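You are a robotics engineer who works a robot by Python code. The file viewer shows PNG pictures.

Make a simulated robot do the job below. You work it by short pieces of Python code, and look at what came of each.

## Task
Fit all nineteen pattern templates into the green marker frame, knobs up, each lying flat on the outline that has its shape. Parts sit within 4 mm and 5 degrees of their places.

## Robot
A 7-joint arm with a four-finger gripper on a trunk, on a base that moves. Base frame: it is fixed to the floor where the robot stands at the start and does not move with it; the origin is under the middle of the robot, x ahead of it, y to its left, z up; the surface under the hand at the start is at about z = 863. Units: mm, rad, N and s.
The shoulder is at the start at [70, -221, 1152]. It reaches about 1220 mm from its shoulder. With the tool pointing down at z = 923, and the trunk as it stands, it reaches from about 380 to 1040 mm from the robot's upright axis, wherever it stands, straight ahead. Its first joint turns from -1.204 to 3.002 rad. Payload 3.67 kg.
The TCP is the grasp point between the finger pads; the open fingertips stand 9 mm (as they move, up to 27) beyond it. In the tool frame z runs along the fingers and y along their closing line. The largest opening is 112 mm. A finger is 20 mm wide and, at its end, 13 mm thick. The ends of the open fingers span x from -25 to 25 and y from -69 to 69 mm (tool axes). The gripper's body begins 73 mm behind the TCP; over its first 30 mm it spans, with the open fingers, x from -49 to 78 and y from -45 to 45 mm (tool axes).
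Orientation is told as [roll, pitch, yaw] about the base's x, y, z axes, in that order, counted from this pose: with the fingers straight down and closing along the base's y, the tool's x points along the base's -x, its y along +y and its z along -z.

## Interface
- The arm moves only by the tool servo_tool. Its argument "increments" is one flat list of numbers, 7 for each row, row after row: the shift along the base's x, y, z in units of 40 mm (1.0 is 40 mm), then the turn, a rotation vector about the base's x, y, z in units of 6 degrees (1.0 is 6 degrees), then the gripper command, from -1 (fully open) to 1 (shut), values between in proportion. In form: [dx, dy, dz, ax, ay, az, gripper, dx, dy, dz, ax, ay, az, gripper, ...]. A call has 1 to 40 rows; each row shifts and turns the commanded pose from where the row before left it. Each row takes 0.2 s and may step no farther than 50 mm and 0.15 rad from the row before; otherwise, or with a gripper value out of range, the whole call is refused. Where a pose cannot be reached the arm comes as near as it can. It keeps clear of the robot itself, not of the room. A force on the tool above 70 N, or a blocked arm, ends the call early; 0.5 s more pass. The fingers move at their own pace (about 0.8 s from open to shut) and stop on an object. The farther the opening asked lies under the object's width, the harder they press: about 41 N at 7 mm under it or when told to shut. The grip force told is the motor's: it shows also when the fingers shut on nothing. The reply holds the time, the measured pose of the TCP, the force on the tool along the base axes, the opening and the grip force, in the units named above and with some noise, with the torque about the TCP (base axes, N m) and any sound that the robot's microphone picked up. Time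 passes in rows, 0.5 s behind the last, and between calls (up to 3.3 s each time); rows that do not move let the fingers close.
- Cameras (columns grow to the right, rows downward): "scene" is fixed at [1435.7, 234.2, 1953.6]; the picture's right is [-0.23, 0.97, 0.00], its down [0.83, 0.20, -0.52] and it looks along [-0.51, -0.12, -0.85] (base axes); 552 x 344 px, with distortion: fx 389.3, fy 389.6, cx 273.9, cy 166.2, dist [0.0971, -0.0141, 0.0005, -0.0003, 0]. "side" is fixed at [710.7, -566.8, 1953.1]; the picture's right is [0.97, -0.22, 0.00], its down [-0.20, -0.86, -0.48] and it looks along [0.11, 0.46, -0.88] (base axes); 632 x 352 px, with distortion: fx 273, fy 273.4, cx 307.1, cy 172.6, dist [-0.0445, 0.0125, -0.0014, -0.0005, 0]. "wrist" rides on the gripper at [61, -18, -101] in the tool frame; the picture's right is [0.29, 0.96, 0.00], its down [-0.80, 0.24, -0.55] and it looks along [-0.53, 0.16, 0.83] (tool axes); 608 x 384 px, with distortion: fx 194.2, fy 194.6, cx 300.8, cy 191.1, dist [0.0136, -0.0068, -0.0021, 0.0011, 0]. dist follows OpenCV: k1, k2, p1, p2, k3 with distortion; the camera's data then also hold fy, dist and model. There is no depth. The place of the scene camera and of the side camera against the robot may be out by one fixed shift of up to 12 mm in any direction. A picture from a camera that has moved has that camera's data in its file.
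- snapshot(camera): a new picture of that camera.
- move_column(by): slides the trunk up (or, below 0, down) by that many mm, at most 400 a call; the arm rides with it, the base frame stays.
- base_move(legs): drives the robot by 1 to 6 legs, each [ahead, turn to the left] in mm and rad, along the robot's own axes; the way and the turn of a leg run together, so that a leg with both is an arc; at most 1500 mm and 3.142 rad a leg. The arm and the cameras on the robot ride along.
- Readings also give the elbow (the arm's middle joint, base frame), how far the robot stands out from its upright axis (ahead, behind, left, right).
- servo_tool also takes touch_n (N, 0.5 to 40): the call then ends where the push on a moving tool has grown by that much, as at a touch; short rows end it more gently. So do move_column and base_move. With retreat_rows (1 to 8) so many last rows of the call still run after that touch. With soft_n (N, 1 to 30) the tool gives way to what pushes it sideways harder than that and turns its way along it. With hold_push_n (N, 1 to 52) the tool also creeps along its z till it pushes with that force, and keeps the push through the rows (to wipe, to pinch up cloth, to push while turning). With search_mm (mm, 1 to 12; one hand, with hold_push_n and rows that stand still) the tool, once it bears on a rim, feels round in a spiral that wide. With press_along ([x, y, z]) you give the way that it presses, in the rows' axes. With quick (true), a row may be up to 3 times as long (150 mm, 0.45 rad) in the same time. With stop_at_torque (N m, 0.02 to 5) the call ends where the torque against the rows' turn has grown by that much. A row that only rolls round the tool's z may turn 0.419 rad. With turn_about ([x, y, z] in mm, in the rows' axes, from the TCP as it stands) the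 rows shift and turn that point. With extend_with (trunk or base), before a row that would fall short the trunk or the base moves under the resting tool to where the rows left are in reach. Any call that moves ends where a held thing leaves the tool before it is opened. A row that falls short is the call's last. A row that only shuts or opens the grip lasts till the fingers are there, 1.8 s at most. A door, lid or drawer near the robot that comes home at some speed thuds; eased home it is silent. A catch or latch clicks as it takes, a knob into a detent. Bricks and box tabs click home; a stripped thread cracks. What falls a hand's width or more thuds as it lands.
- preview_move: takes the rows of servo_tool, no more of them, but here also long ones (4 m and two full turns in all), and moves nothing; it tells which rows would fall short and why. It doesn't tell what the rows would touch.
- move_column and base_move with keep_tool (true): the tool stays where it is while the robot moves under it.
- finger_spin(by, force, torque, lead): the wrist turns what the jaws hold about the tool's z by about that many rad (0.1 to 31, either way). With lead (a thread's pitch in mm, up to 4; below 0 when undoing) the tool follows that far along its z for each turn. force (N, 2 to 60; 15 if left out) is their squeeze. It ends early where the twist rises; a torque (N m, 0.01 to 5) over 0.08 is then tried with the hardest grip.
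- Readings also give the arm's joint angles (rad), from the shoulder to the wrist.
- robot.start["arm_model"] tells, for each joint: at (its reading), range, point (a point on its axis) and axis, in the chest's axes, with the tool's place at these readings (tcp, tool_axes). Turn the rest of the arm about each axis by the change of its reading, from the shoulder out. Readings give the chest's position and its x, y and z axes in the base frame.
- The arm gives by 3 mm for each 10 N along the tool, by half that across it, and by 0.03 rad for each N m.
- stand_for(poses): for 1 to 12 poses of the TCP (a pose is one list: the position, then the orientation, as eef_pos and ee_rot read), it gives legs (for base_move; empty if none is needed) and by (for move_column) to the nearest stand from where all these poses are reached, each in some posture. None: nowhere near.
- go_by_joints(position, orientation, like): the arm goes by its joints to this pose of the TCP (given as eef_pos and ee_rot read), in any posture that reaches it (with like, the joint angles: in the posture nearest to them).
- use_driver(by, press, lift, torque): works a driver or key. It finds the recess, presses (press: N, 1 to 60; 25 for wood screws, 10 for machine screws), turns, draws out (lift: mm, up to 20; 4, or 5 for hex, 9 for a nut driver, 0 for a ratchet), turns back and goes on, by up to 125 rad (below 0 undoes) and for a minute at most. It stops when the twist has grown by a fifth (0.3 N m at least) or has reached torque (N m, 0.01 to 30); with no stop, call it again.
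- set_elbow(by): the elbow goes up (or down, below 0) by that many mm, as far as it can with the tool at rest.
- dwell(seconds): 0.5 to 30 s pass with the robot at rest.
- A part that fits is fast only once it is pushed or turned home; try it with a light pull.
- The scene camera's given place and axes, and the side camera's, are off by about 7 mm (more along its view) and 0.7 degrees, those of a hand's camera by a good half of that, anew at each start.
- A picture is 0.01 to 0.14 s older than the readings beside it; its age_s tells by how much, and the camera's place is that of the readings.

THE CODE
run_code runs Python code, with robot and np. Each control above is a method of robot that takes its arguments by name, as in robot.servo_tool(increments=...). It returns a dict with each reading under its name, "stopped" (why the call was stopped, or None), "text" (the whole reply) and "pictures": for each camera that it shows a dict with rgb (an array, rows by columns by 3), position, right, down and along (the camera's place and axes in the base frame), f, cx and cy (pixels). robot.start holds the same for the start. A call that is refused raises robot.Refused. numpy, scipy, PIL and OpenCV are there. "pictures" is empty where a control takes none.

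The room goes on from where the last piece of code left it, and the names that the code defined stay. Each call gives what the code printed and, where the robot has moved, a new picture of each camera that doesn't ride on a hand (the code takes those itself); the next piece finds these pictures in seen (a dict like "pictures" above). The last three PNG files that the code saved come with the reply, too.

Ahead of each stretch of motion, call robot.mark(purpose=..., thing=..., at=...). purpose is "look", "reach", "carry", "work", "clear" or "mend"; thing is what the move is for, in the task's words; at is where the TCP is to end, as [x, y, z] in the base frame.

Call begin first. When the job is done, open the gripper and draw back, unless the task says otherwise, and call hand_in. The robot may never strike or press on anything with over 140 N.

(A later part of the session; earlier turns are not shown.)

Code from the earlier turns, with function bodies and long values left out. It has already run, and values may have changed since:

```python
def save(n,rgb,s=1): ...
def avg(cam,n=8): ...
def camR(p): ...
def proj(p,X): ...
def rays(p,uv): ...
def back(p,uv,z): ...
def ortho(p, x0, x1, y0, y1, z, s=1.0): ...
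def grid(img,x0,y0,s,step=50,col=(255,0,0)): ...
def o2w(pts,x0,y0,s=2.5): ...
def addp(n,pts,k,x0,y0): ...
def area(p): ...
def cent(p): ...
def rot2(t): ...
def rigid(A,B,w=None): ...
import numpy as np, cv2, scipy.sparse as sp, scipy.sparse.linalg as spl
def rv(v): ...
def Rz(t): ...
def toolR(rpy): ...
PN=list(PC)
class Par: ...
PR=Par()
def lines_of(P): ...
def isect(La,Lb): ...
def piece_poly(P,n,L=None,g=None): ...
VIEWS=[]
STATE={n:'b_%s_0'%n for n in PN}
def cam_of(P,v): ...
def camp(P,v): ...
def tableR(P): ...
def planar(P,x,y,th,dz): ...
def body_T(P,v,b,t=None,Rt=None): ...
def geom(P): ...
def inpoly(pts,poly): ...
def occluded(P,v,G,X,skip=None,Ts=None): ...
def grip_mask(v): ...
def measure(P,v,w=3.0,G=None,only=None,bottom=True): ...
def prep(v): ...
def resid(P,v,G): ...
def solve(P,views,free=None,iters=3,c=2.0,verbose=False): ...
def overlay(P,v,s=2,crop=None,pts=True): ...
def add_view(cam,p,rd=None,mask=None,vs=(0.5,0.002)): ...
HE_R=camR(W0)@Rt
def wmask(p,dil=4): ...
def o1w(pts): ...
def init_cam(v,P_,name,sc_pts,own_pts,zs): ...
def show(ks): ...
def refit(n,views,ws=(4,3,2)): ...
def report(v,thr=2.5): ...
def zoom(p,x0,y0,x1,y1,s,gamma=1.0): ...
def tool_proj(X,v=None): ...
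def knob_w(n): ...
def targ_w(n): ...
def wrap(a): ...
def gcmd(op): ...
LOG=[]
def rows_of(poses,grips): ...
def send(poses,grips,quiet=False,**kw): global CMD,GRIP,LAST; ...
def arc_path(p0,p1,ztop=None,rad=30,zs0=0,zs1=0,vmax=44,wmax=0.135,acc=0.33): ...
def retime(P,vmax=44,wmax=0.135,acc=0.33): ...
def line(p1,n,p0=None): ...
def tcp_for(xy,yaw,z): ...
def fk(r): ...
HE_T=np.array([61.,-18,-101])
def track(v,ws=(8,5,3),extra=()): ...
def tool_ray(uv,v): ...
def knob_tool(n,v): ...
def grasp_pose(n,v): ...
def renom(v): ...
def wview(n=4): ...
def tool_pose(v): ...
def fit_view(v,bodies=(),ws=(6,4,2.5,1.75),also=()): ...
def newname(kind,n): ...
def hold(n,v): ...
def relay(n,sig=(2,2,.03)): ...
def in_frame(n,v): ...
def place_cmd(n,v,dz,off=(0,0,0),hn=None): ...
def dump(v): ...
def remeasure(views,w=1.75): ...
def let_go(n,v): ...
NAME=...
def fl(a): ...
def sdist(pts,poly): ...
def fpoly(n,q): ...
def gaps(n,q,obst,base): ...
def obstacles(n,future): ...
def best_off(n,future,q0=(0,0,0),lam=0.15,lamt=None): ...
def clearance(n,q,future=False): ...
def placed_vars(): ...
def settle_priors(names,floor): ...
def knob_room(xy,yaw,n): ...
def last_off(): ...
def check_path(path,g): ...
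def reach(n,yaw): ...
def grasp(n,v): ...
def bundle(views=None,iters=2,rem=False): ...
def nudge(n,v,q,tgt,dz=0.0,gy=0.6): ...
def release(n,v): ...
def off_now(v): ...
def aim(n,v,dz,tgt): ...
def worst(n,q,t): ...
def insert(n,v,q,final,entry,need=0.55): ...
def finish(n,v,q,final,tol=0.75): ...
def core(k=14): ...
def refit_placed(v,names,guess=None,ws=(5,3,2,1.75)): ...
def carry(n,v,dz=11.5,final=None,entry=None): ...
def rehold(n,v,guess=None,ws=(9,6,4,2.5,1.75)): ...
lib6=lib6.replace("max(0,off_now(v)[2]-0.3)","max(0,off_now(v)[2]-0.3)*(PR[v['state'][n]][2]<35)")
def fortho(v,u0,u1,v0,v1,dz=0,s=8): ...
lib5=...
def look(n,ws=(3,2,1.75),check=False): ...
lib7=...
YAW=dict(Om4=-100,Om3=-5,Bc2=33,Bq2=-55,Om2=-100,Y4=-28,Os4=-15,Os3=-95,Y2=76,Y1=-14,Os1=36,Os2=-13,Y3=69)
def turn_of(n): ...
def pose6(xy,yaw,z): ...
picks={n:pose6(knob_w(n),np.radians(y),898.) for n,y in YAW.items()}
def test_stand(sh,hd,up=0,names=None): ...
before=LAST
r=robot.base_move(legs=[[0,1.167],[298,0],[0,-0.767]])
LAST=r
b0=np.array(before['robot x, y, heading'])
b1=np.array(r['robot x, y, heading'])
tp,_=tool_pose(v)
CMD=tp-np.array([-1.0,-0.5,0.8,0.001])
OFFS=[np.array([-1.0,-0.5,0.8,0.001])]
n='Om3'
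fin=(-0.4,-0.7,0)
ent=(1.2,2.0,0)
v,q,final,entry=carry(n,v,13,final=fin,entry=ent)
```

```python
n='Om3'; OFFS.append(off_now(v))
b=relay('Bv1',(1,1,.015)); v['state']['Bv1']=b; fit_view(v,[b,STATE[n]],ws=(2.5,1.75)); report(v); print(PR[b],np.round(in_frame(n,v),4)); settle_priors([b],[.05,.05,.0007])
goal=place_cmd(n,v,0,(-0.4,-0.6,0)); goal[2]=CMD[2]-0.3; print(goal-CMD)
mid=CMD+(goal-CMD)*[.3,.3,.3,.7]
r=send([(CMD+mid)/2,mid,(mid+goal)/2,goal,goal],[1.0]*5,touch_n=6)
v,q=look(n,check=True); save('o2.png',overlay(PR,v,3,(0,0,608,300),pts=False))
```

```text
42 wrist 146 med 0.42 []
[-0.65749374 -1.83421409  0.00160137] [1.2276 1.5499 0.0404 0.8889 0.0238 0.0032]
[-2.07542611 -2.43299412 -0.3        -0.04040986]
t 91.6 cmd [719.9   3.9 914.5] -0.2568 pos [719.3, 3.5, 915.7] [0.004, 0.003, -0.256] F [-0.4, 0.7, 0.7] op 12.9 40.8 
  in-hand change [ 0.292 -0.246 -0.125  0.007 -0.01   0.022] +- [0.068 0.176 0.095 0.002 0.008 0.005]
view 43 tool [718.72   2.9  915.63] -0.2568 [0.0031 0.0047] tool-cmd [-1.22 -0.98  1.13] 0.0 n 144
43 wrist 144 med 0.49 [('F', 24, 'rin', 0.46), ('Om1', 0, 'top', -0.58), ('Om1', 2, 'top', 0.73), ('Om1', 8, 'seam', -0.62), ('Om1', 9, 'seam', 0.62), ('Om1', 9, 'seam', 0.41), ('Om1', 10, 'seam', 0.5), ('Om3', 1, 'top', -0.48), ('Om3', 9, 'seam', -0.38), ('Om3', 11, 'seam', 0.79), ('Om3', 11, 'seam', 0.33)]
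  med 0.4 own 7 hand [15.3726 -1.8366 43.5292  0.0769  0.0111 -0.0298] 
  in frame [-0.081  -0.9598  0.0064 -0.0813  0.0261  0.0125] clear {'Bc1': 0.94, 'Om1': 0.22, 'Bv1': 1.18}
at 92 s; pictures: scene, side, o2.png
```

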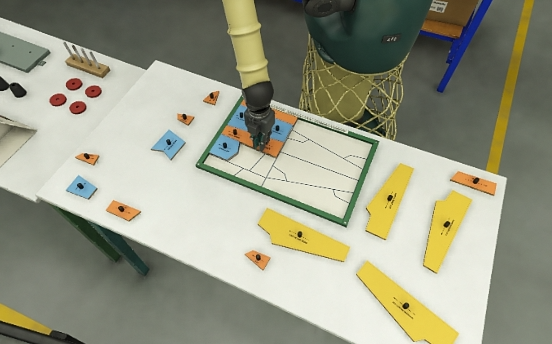

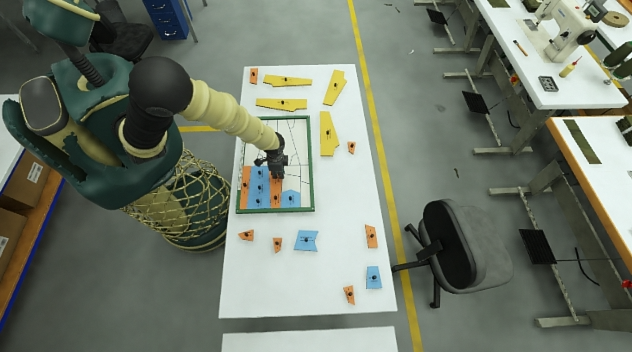

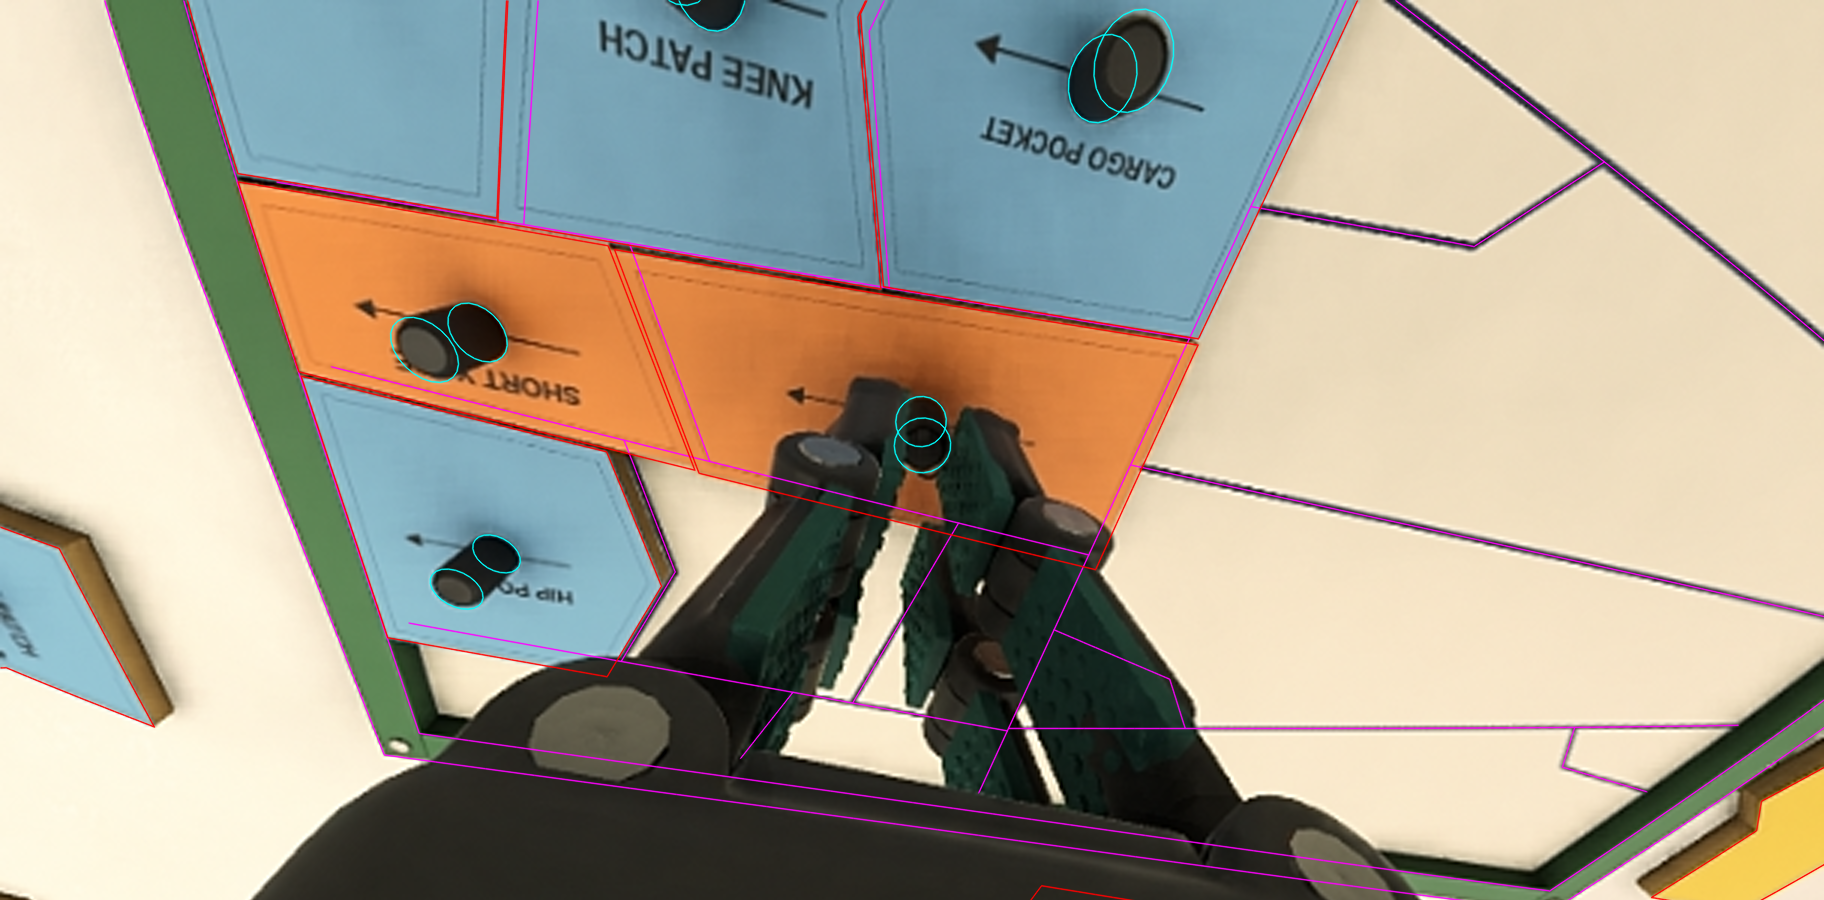

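```python
v=release(n,v); v['key']=True
HOLD=gcmd(9.0)
for nm in('lib5','lib6','lib7'):
    s=globals()[nm].replace("[1.0]*","[HOLD]*").replace("*4+[1.0]","*4+[HOLD]"); globals()[nm]=s; exec(s)
print([l for l in (lib5+lib6+lib7).split('\n') if '1.0]' in l])
n='Bc2'
v=reach(n,np.radians(YAW[n])); v=grasp(n,v); print(LAST['text'])
```

```text
t 93.0 cmd [719.9   3.9 952.5] -0.2568 pos [717.8, 2.5, 954.1] [0.004, 0.003, -0.256] F [0.3, 0.5, 1.0] op 27.6 0.1 
view 44 tool [718.42   3.17 953.98] -0.2559 [0.0034 0.0039] tool-cmd [-1.52 -0.71  1.48] 0.0009 n 160
44 wrist 160 med 0.44 [('F', 24, 'rin', 0.71), ('Bv1', 10, 'seam', 0.38), ('Y2', 9, 'bot', -0.52)]
placed Om3 [-0.081  -0.9598  0.0064] -> [-0.2539 -0.9777  0.0085] {'Bc1': 0.94, 'Om1': 0.02, 'Bv1': 0.91} | neighbours moved {'Bc1': [-0.044, -0.015, 0.003], 'Om1': [-0.112, 0.168, 0.007], 'Bv1': [-0.01, 0.054, 0.001]}
[]
room pick (83.6, 'Os2')
t 95.7 cmd [ 789.2 -291.4  934.3] 0.576 pos [788.6, -291.1, 935.1] [0.007, -0.003, 0.574] F [-0.5, 0.2, 1.1] op 27.6 0.1 
view 45 tool [ 788.21 -292.29  934.99] 0.5748 [ 0.0062 -0.003 ] tool-cmd [-1.03 -0.94  0.66] -0.0012 n 136
45 wrist 136 med 0.72 [('F', 24, 'rin', 0.94), ('F', 24, 'rin', 0.63), ('F', 30, 'rout', -0.47), ('F', 30, 'rout', -0.58), ('Bq2', 10, 'seam', 0.59), ('Bq2', 10, 'seam', -0.42), ('Om2', 9, 'seam', -0.49), ('Om2', 9, 'seam', -0.59)]
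med 0.72 own edges 7 rms px 0.09 max 0.18 moved [ 0.031  0.034 -0.   ] knob [15.4  0.  68.7]
t 97.8 cmd [ 789.4 -292.2  897.2] 0.576 pos [787.1, -292.5, 896.9] [0.003, 0.0, 0.577] F [-0.1, 0.1, -0.3] op 12.8 15.1 
view 46 tool [ 787.89 -292.7   897.05] 0.5747 [ 0.002  -0.0008] tool-cmd [-1.46 -0.55 -0.13] -0.0013 n 94
46 wrist 94 med 0.63 [('F', 24, 'rin', 0.94), ('F', 24, 'rin', 0.68), ('Os2', 4, 'bot', -0.72), ('Os2', 4, 'bot', -0.58), ('Os2', 10, 'seam', 0.32), ('Om2', 9, 'seam', -0.4), ('Om2', 9, 'seam', -0.45), ('Om3', 8, 'seam', 0.35), ('Om3', 10, 'seam', 0.31)]
shift in grasp [ 0.156  0.234 -0.001] knob [14.5  0.7 30.8]
time: 97.8
eef_pos: [787.1, -292.5, 896.9]
ee_rot: [0.003, 0.0, 0.577]
contact_force: [-0.1, 0.1, -0.3]
ft_torque: [0.01, -0.02, 0.0]
opening: 12.8
finger_force: 15.1
joint angles: [2.793, 0.663, -0.888, 1.88, -0.195, -0.541, -1.052]
elbow: [543.1, -160.9, 1511.6]
joints allow a turn about the tool's z of: [5.061, -2.269]
trunk travel left (down, up): [-600.0, 240.0]
robot x, y, heading: [122.3, 269.6, 0.4]
stands out: [466.0, 280.0, 300.0, 853.0]
chest position: [116.9, 271.1, 1152.2]
chest axes: [[0.9203, 0.3913, -0.0003], [-0.3913, 0.9203, 0.0009], [0.0007, -0.0007, 1.0]]
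at 98 s; pictures: scene, side, o3.png, o1.png
```

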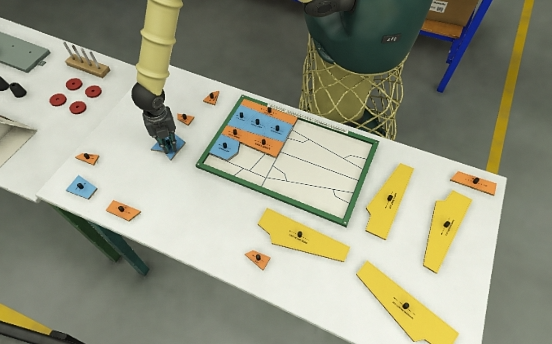

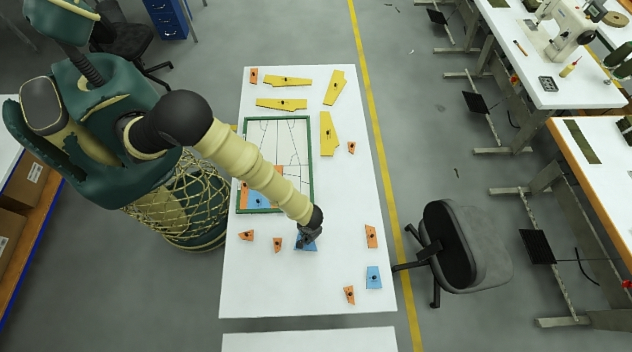

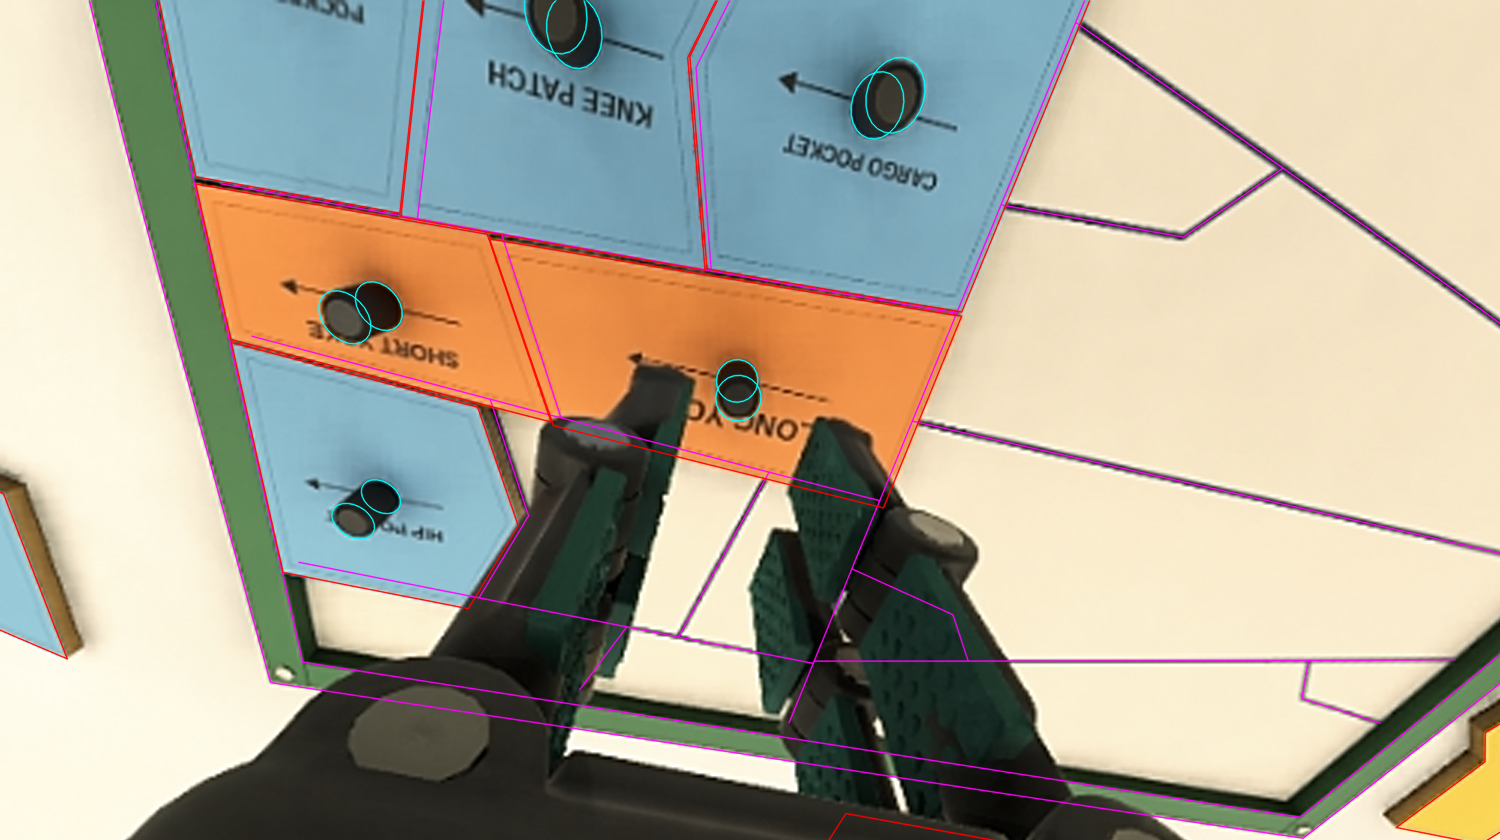

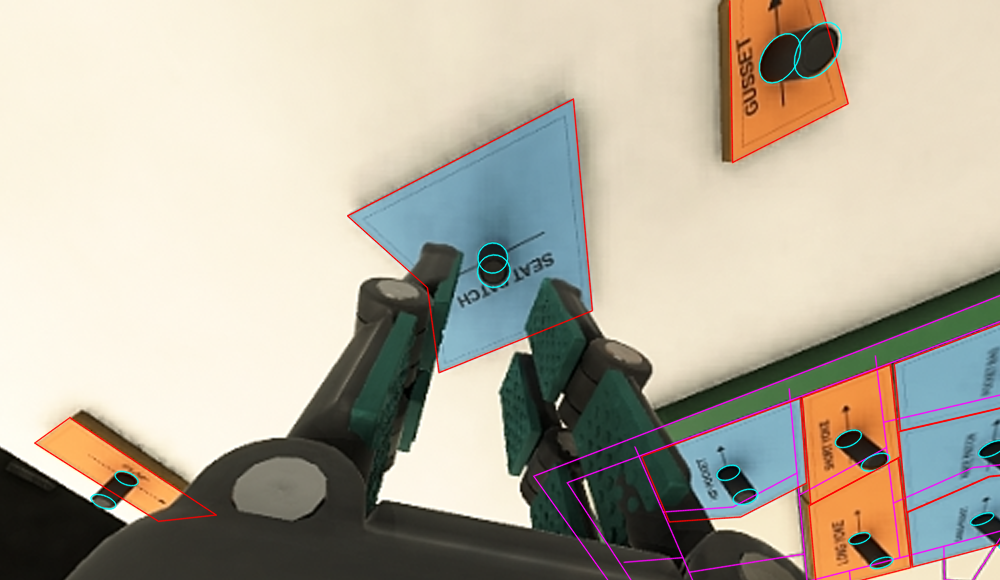

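```python
fin=(-0.2,-0.7,0); ent=(1.6,2.2,0)
print(clearance(n,fin),clearance(n,ent))
v,q,final,entry=carry(n,v,13,final=fin,entry=ent); print(LAST['joint angles'])
```

```text
{'Om1': 1.39, 'Bv2': 0.67, 'Om3': 0.5} {'Om1': 3.06, 'Bv2': 2.83, 'Om3': 2.16}
final [-0.2 -0.7  0. ] {'Om1': 1.39, 'Bv2': 0.67, 'Bq2': 1.61, 'Om2': 1.07, 'Om3': 0.5, 'Om4': 1.07} entry [1.6 2.2 0. ] {'Om1': 3.06, 'Bv2': 2.83, 'Om3': 2.16} room (25.6, 'Bv2')
t 101.6 cmd [777.2 -45.2 914.9] -0.9363 pos [776.7, -46.5, 915.4] [0.004, 0.003, -0.931] F [0.5, -0.3, -1.0] op 12.8 15.8 
  in-hand change [-0.011 -0.03  -0.066 -0.     0.     0.002] +- [0.146 0.201 0.256 0.002 0.017 0.02 ]
view 47 tool [775.38 -47.11 916.18] -0.9323 [0.0044 0.0038] tool-cmd [-1.8  -1.89  1.26] 0.0041 n 112
47 wrist 112 med 0.54 [('F', 24, 'rin', 0.78), ('Bq1', 0, 'top', 0.46), ('Os2', 8, 'seam', -0.85), ('Y1', 17, 'seam', 0.41)]
  med 0.54 own 4 hand [13.5384 -3.0132 30.7592  0.7488 -0.0027  0.0013] 
  in frame [ 1.2886  0.8484  0.0031 13.1906 -0.0026  0.005 ] clear {'Om1': 2.95, 'Bv2': 1.5, 'Om3': 1.98}
[2.519, 0.147, -0.709, 2.182, 0.691, -0.483, 0.035]
at 102 s; pictures: scene, side, o2.png
```

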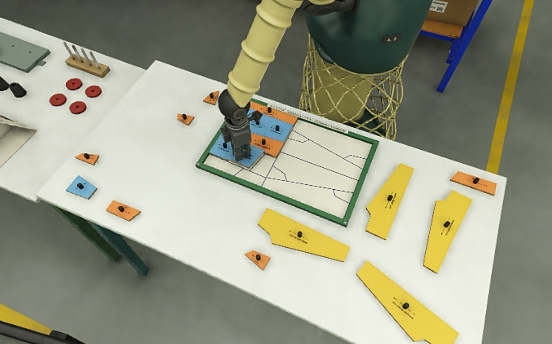

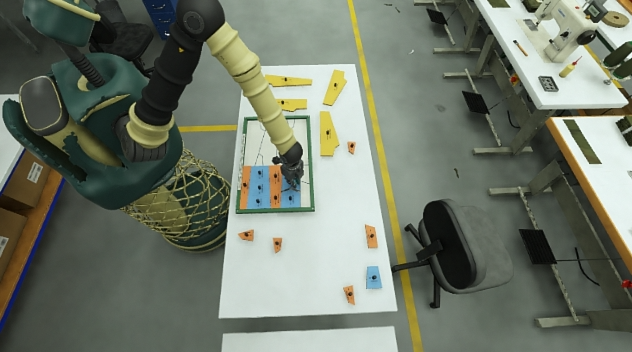

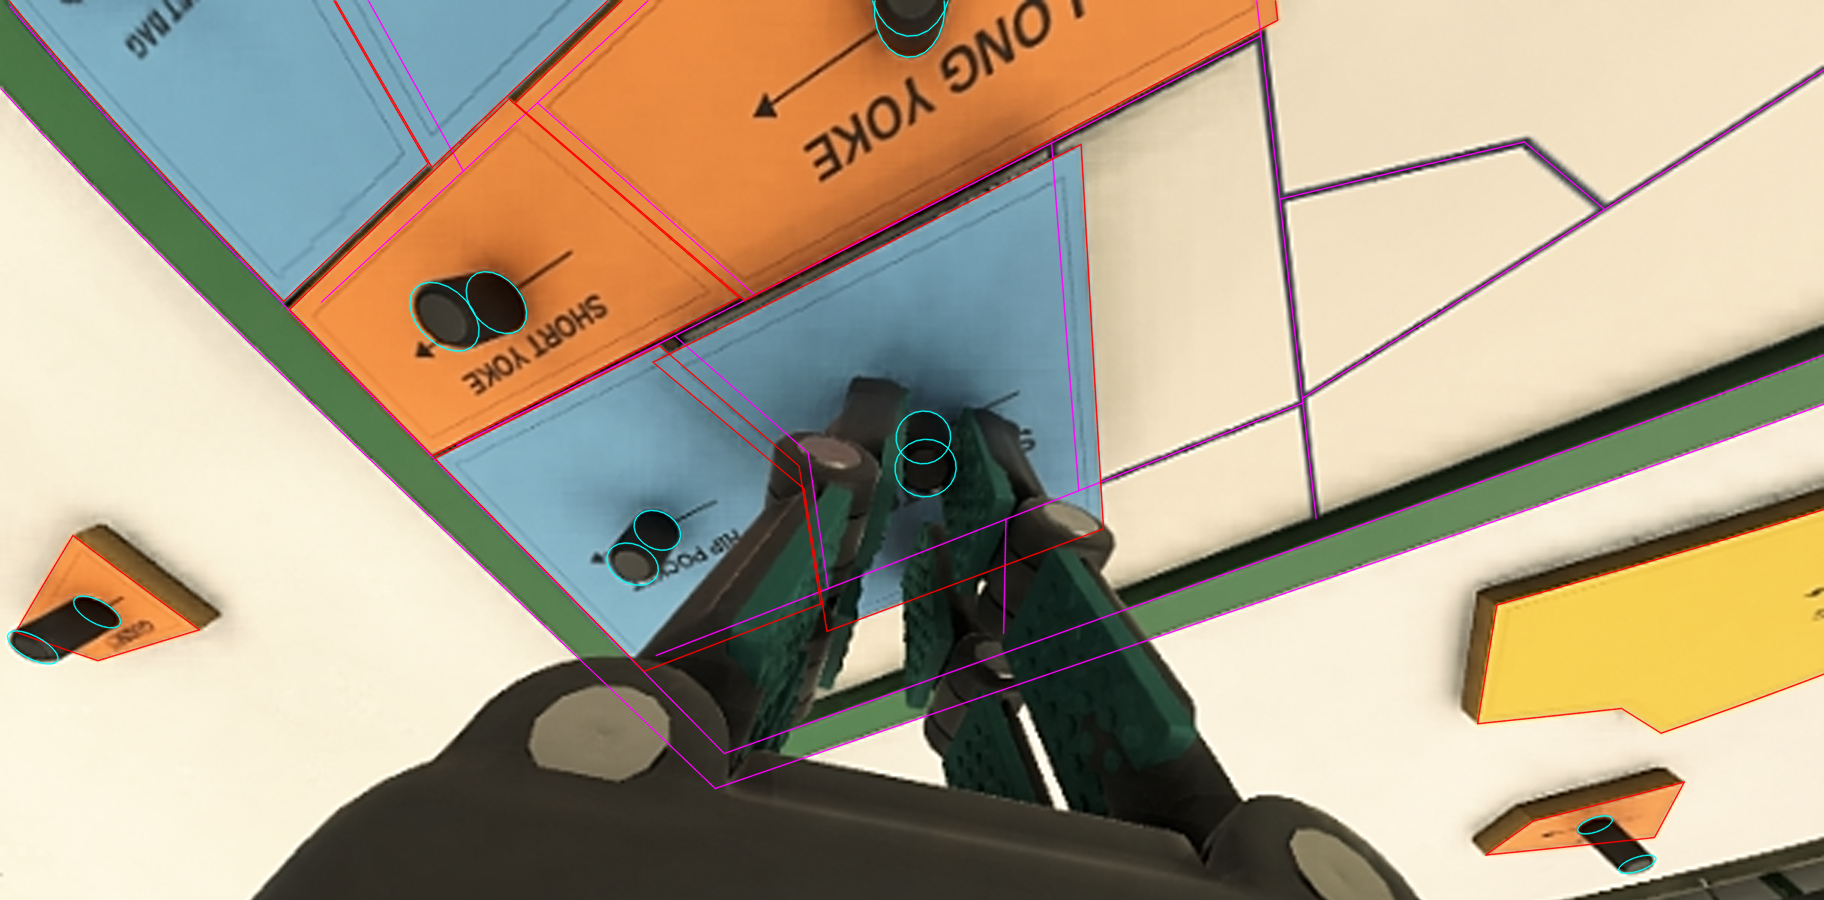

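```python
v,q=insert(n,v,q,final,entry)
v=finish(n,v,q,final,tol=0.9)
bundle(core())
print({m:np.round(PR[STATE[m]],3).tolist() for m in PN if STATE[m][0]=='p'})
```

```text
down [ -1.9091  -1.6481 -13.4903  -0.0017]
t 103.0 cmd [775.3 -46.9 901.4] -0.938 pos [774.7, -48.4, 901.8] [0.004, 0.003, -0.931] F [0.0, 0.7, 1.2] op 12.8 15.5 
view 48 tool [774.05 -48.34 902.92] -0.9316 [0.004  0.0049] tool-cmd [-1.22 -1.48  1.5 ] 0.0064 n 116
48 wrist 116 med 0.63 [('F', 24, 'rin', 0.75), ('Bq1', 0, 'top', 0.51), ('Om1', 2, 'top', 0.47), ('Bv2', 2, 'top', -0.46), ('Y1', 17, 'seam', 0.67), ('Om3', 0, 'top', 0.46)]
  med 0.62 own 5 hand [13.5219 -3.0391 30.7334  0.7486 -0.0014  0.0021] 
  in frame [ 0.1687 -0.629   0.0035 -0.0217 -0.0034  0.0069] clear {'Om1': 1.91, 'Bv2': 0.44, 'Om3': 0.94}
  worst vertex 0.57 torque [-0.01, 0.01, -0.01]
t 104.3 cmd [775.3 -46.9 939.4] -0.938 pos [774.4, -48.9, 940.5] [0.006, 0.004, -0.94] F [0.3, 0.1, -0.9] op 28.1 0.1 
view 49 tool [773.61 -48.18 940.7 ] -0.9404 [0.0048 0.0043] tool-cmd [-1.66 -1.31  1.28] -0.0024 n 126
49 wrist 126 med 0.59 [('F', 24, 'rin', 0.82), ('Os2', 8, 'seam', -0.93), ('Bc2', 2, 'top', -0.51), ('Bc2', 2, 'top', -0.6)]
placed Bc2 [ 0.1687 -0.629   0.0035] -> [-0.6603 -0.4958 -0.0048] {'Om1': 0.8, 'Bv2': 0.59, 'Om3': -0.04} | neighbours moved {'Om1': [-0.077, 0.007, 0.0], 'Bv2': [-0.015, 0.038, 0.002], 'Om3': [-0.003, 0.069, -0.001]}
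bundle 28 0.462 9 s {'z0': 858.05, 'zq': 0.71, 'zs': 5.38, 'th': 8.17, 'hr': 13.92, 'wr': 15.29, 'hu': 150.71, 'hv': 240.75, 'g': 0.51, 'eb': 0.59, 'sl': 3.53} [-1.3055  0.9107 -0.2294  0.0078  0.0056  0.0016] [722.248   96.5859  -0.1866]
{'Bc1': [-0.085, -1.178, 0.001], 'Bq1': [-0.944, -0.16, -0.001], 'Bc2': [-0.653, -0.51, -0.004], 'Om1': [-0.6, -0.526, 0.006], 'Bv1': [-0.642, -1.809, 0.002], 'Bv2': [-0.473, -0.56, 0.001], 'Ol': [-0.293, -0.395, 0.003], 'Om3': [-0.266, -0.913, 0.008]}
at 104 s; pictures: scene, side, o2.png, o3.png
```

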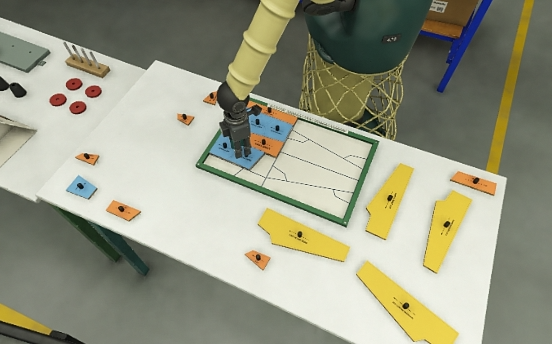

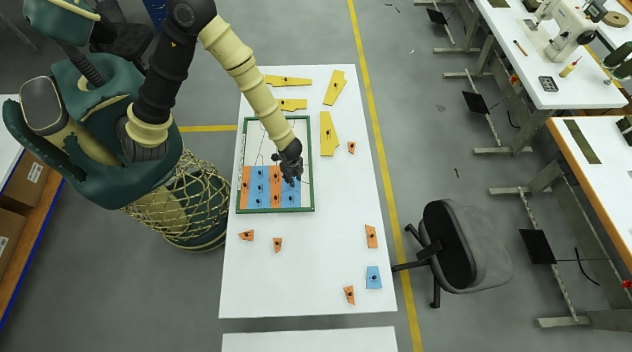

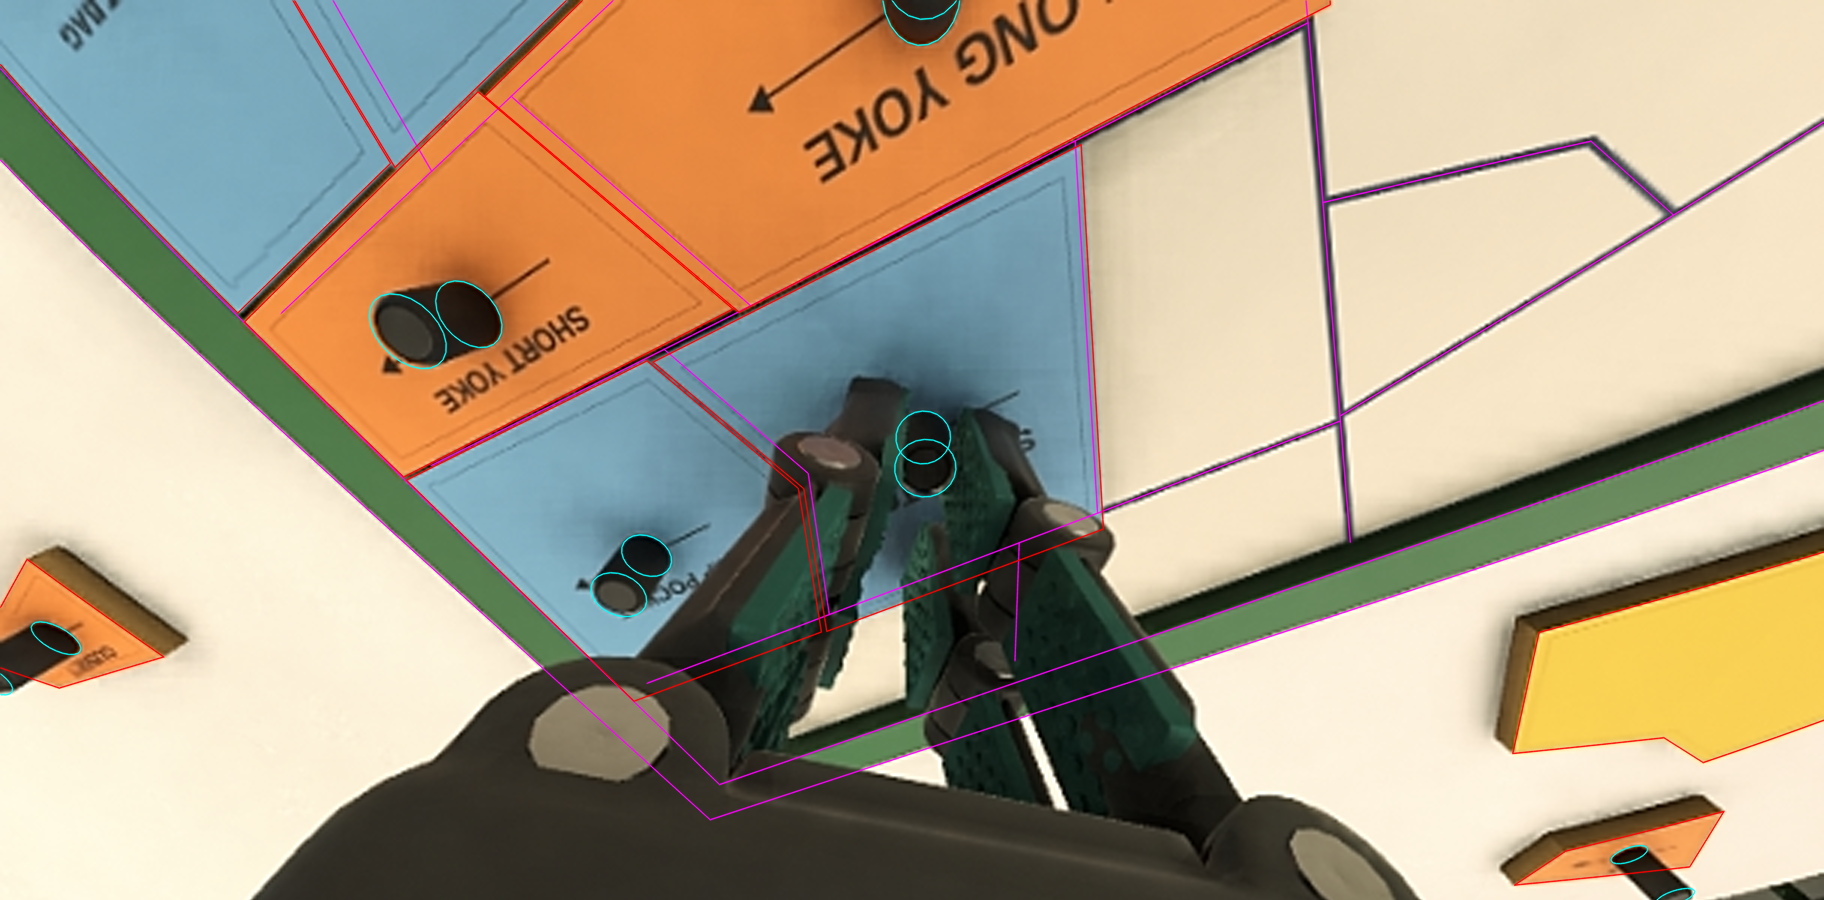

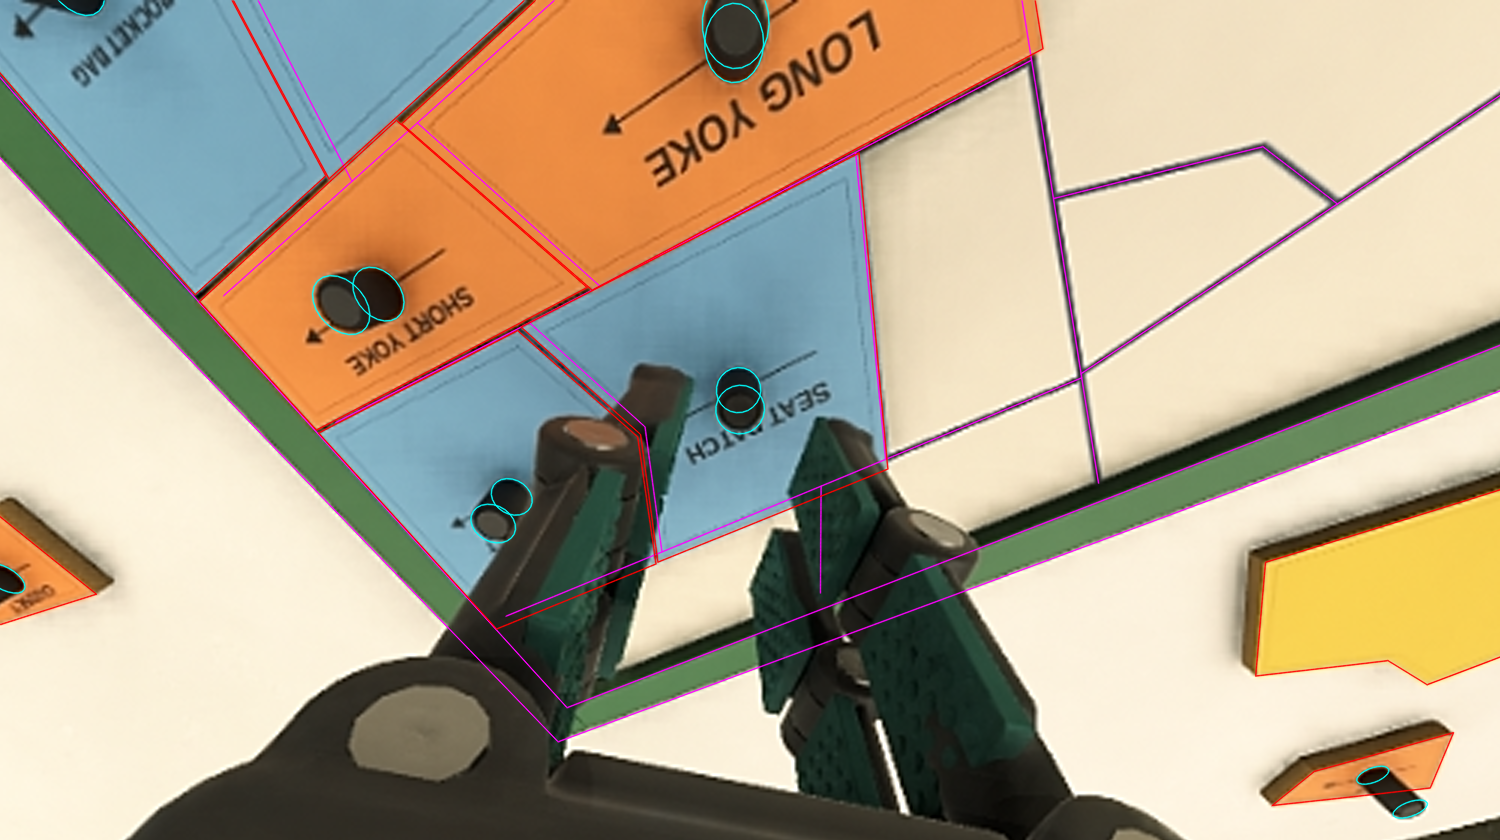

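```python
n='Bq2'
fin=(-0.8,-0.7,0); ent=(1.2,2.2,0)
print(clearance(n,fin),clearance(n,ent))
v=reach(n,np.radians(YAW[n])); v=grasp(n,v); v,q,final,entry=carry(n,v,13,final=fin,entry=ent); print(LAST['joint angles'])
assert q[3]>10.5 and abs(q[2])<0.02
v,q=insert(n,v,q,final,entry)
v=finish(n,v,q,final,tol=1.0)
```

```text
{'Bc2': 0.46, 'Om3': 0.51} {'Bc2': 3.73, 'Om3': 2.39}
room pick (70.8, 'Os3')
t 107.7 cmd [1002.2 -507.1  934.6] -0.9599 pos [1006.6, -524.4, 934.9] [0.008, -0.01, -0.957] F [-1.7, -1.9, -0.2] op 28.1 0.0 
view 50 tool [1002.24 -523.02  931.41] -0.9611 [ 0.0101 -0.0084] tool-cmd [  0.06 -15.94  -3.19] -0.0012 n 44
50 wrist 44 med 0.52 [('Bq2', 3, 'top', -1.17), ('Bq2', 3, 'top', -1.57), ('Om2', 5, 'bot', -0.62), ('Om2', 9, 'seam', 0.27)]
med 0.52 own edges 5 rms px 0.56 max 1.57 moved [17.82  -3.482 -0.007] knob [15.5 18.9 65.1]
Traceback (most recent call last):
  File "code49", line 5, in <module>
    v=reach(n,np.radians(YAW[n])); v=grasp(n,v); v,q,final,entry=carry(n,v,13,final=fin,entry=ent); print(LAST['joint angles'])
AssertionError
at 108 s; pictures: scene, side, o1.png
```

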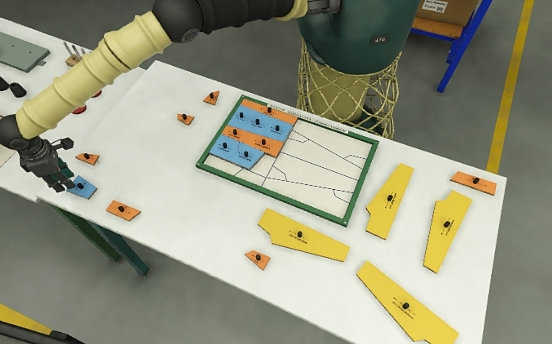

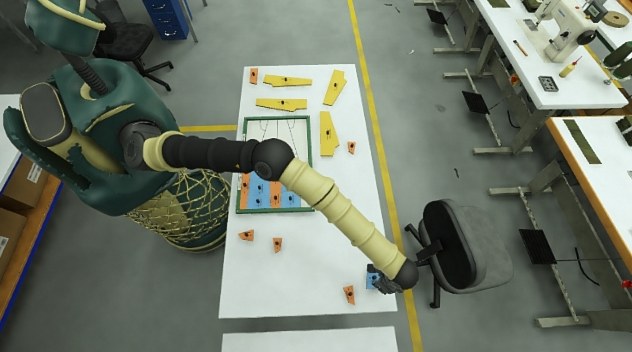

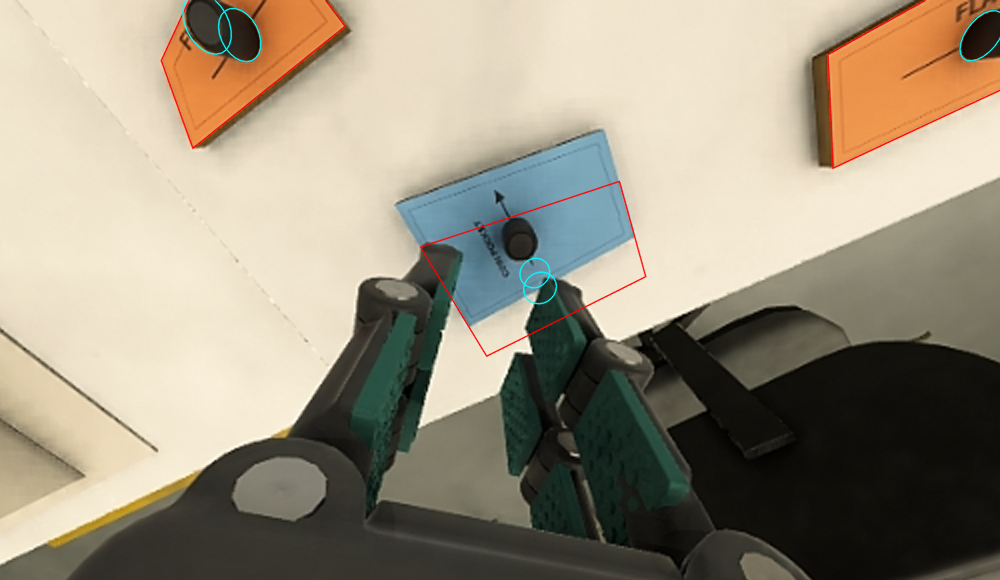

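```python
print(LAST['text'])
v=VIEWS[-1]; PR['b_Bq2_0']=PR['b_Bq2_0']-np.array([17.82,-3.482,-0.007])
p=robot.snapshot(camera='wrist')['pictures']['wrist']; print(p['position'],v['p']['position'],p['age_s'],v['p']['sd'])
print('cam-derived',p['position']-(camR(p).T@HE_R)@HE_T,'fk',fk(LAST)[0])
save('o2.png',p['rgb'],2)
```

```text
time: 107.7
eef_pos: [1006.6, -524.4, 934.9]
ee_rot: [0.008, -0.01, -0.957]
contact_force: [-1.7, -1.9, -0.2]
ft_torque: [0.14, -0.09, -0.02]
opening: 28.1
finger_force: 0.0
joint angles: [2.229, 0.752, -0.969, 0.96, 0.464, -1.117, 0.065]
elbow: [684.6, -135.7, 1355.7]
joints allow a turn about the tool's z of: [3.142, -3.491]
trunk travel left (down, up): [-600.0, 240.0]
robot x, y, heading: [122.3, 269.6, 0.4]
stands out: [562.0, 280.0, 300.0, 1140.0]
chest position: [133.2, 227.5, 1155.9]
chest axes: [[0.9204, 0.391, -0.0003], [-0.3907, 0.9196, 0.0417], [0.0166, -0.0383, 0.9991]]
[ 956.  -486.1 1037.3] [ 956.  -486.1 1037.3] 0.046 6.4622574
cam-derived [1007.04729819 -526.05162764  937.08003794] fk [1005.22305103 -525.29694195  936.41847982]
at 108 s; pictures: o2.png
```

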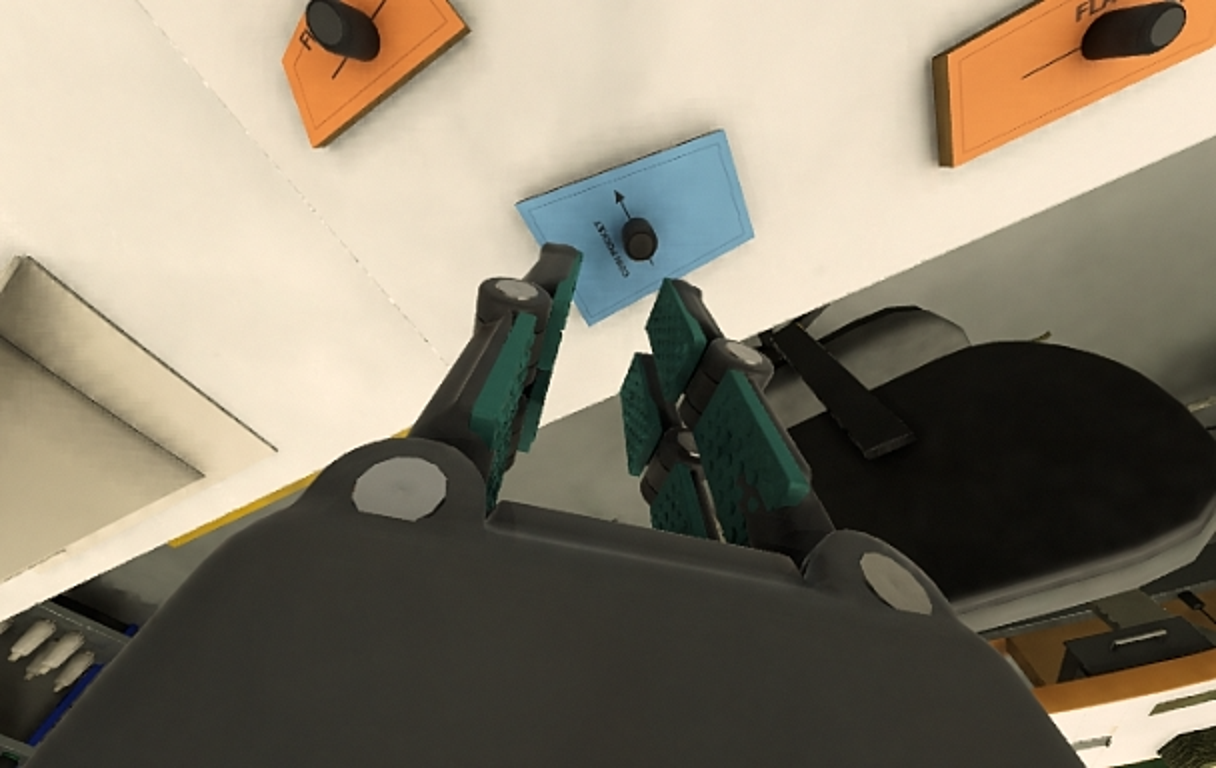

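```python
r=robot.dwell(seconds=1.0); print(r['text']); LAST=r
S=robot.snapshot(camera='scene')['pictures']['scene']; D=robot.snapshot(camera='side')['pictures']['side']
save('o1.png',S['rgb'][0:240,0:460],3); save('o2.png',D['rgb'][0:330,0:440],3)
```

```text
time: 108.7
eef_pos: [1006.2, -511.7, 953.1]
ee_rot: [0.005, -0.03, -0.955]
contact_force: [-0.6, 0.4, -0.1]
mean force: [0.11, 0.43, 0.44]
ft_torque: [-0.03, 0.03, 0.02]
opening: 28.1
finger_force: 0.1
joint angles: [2.232, 0.749, -0.97, 0.956, 0.464, -1.117, 0.066]
elbow: [685.8, -136.2, 1355.1]
trunk travel left (down, up): [-600.0, 240.0]
robot x, y, heading: [122.4, 269.6, 0.4]
stands out: [565.0, 280.0, 300.0, 1123.0]
chest position: [129.1, 241.0, 1155.1]
chest axes: [[0.9202, 0.3914, -0.0005], [-0.3913, 0.9199, 0.0277], [0.0113, -0.0253, 0.9996]]
at 109 s; pictures: scene, side, o1.png, o2.png
```

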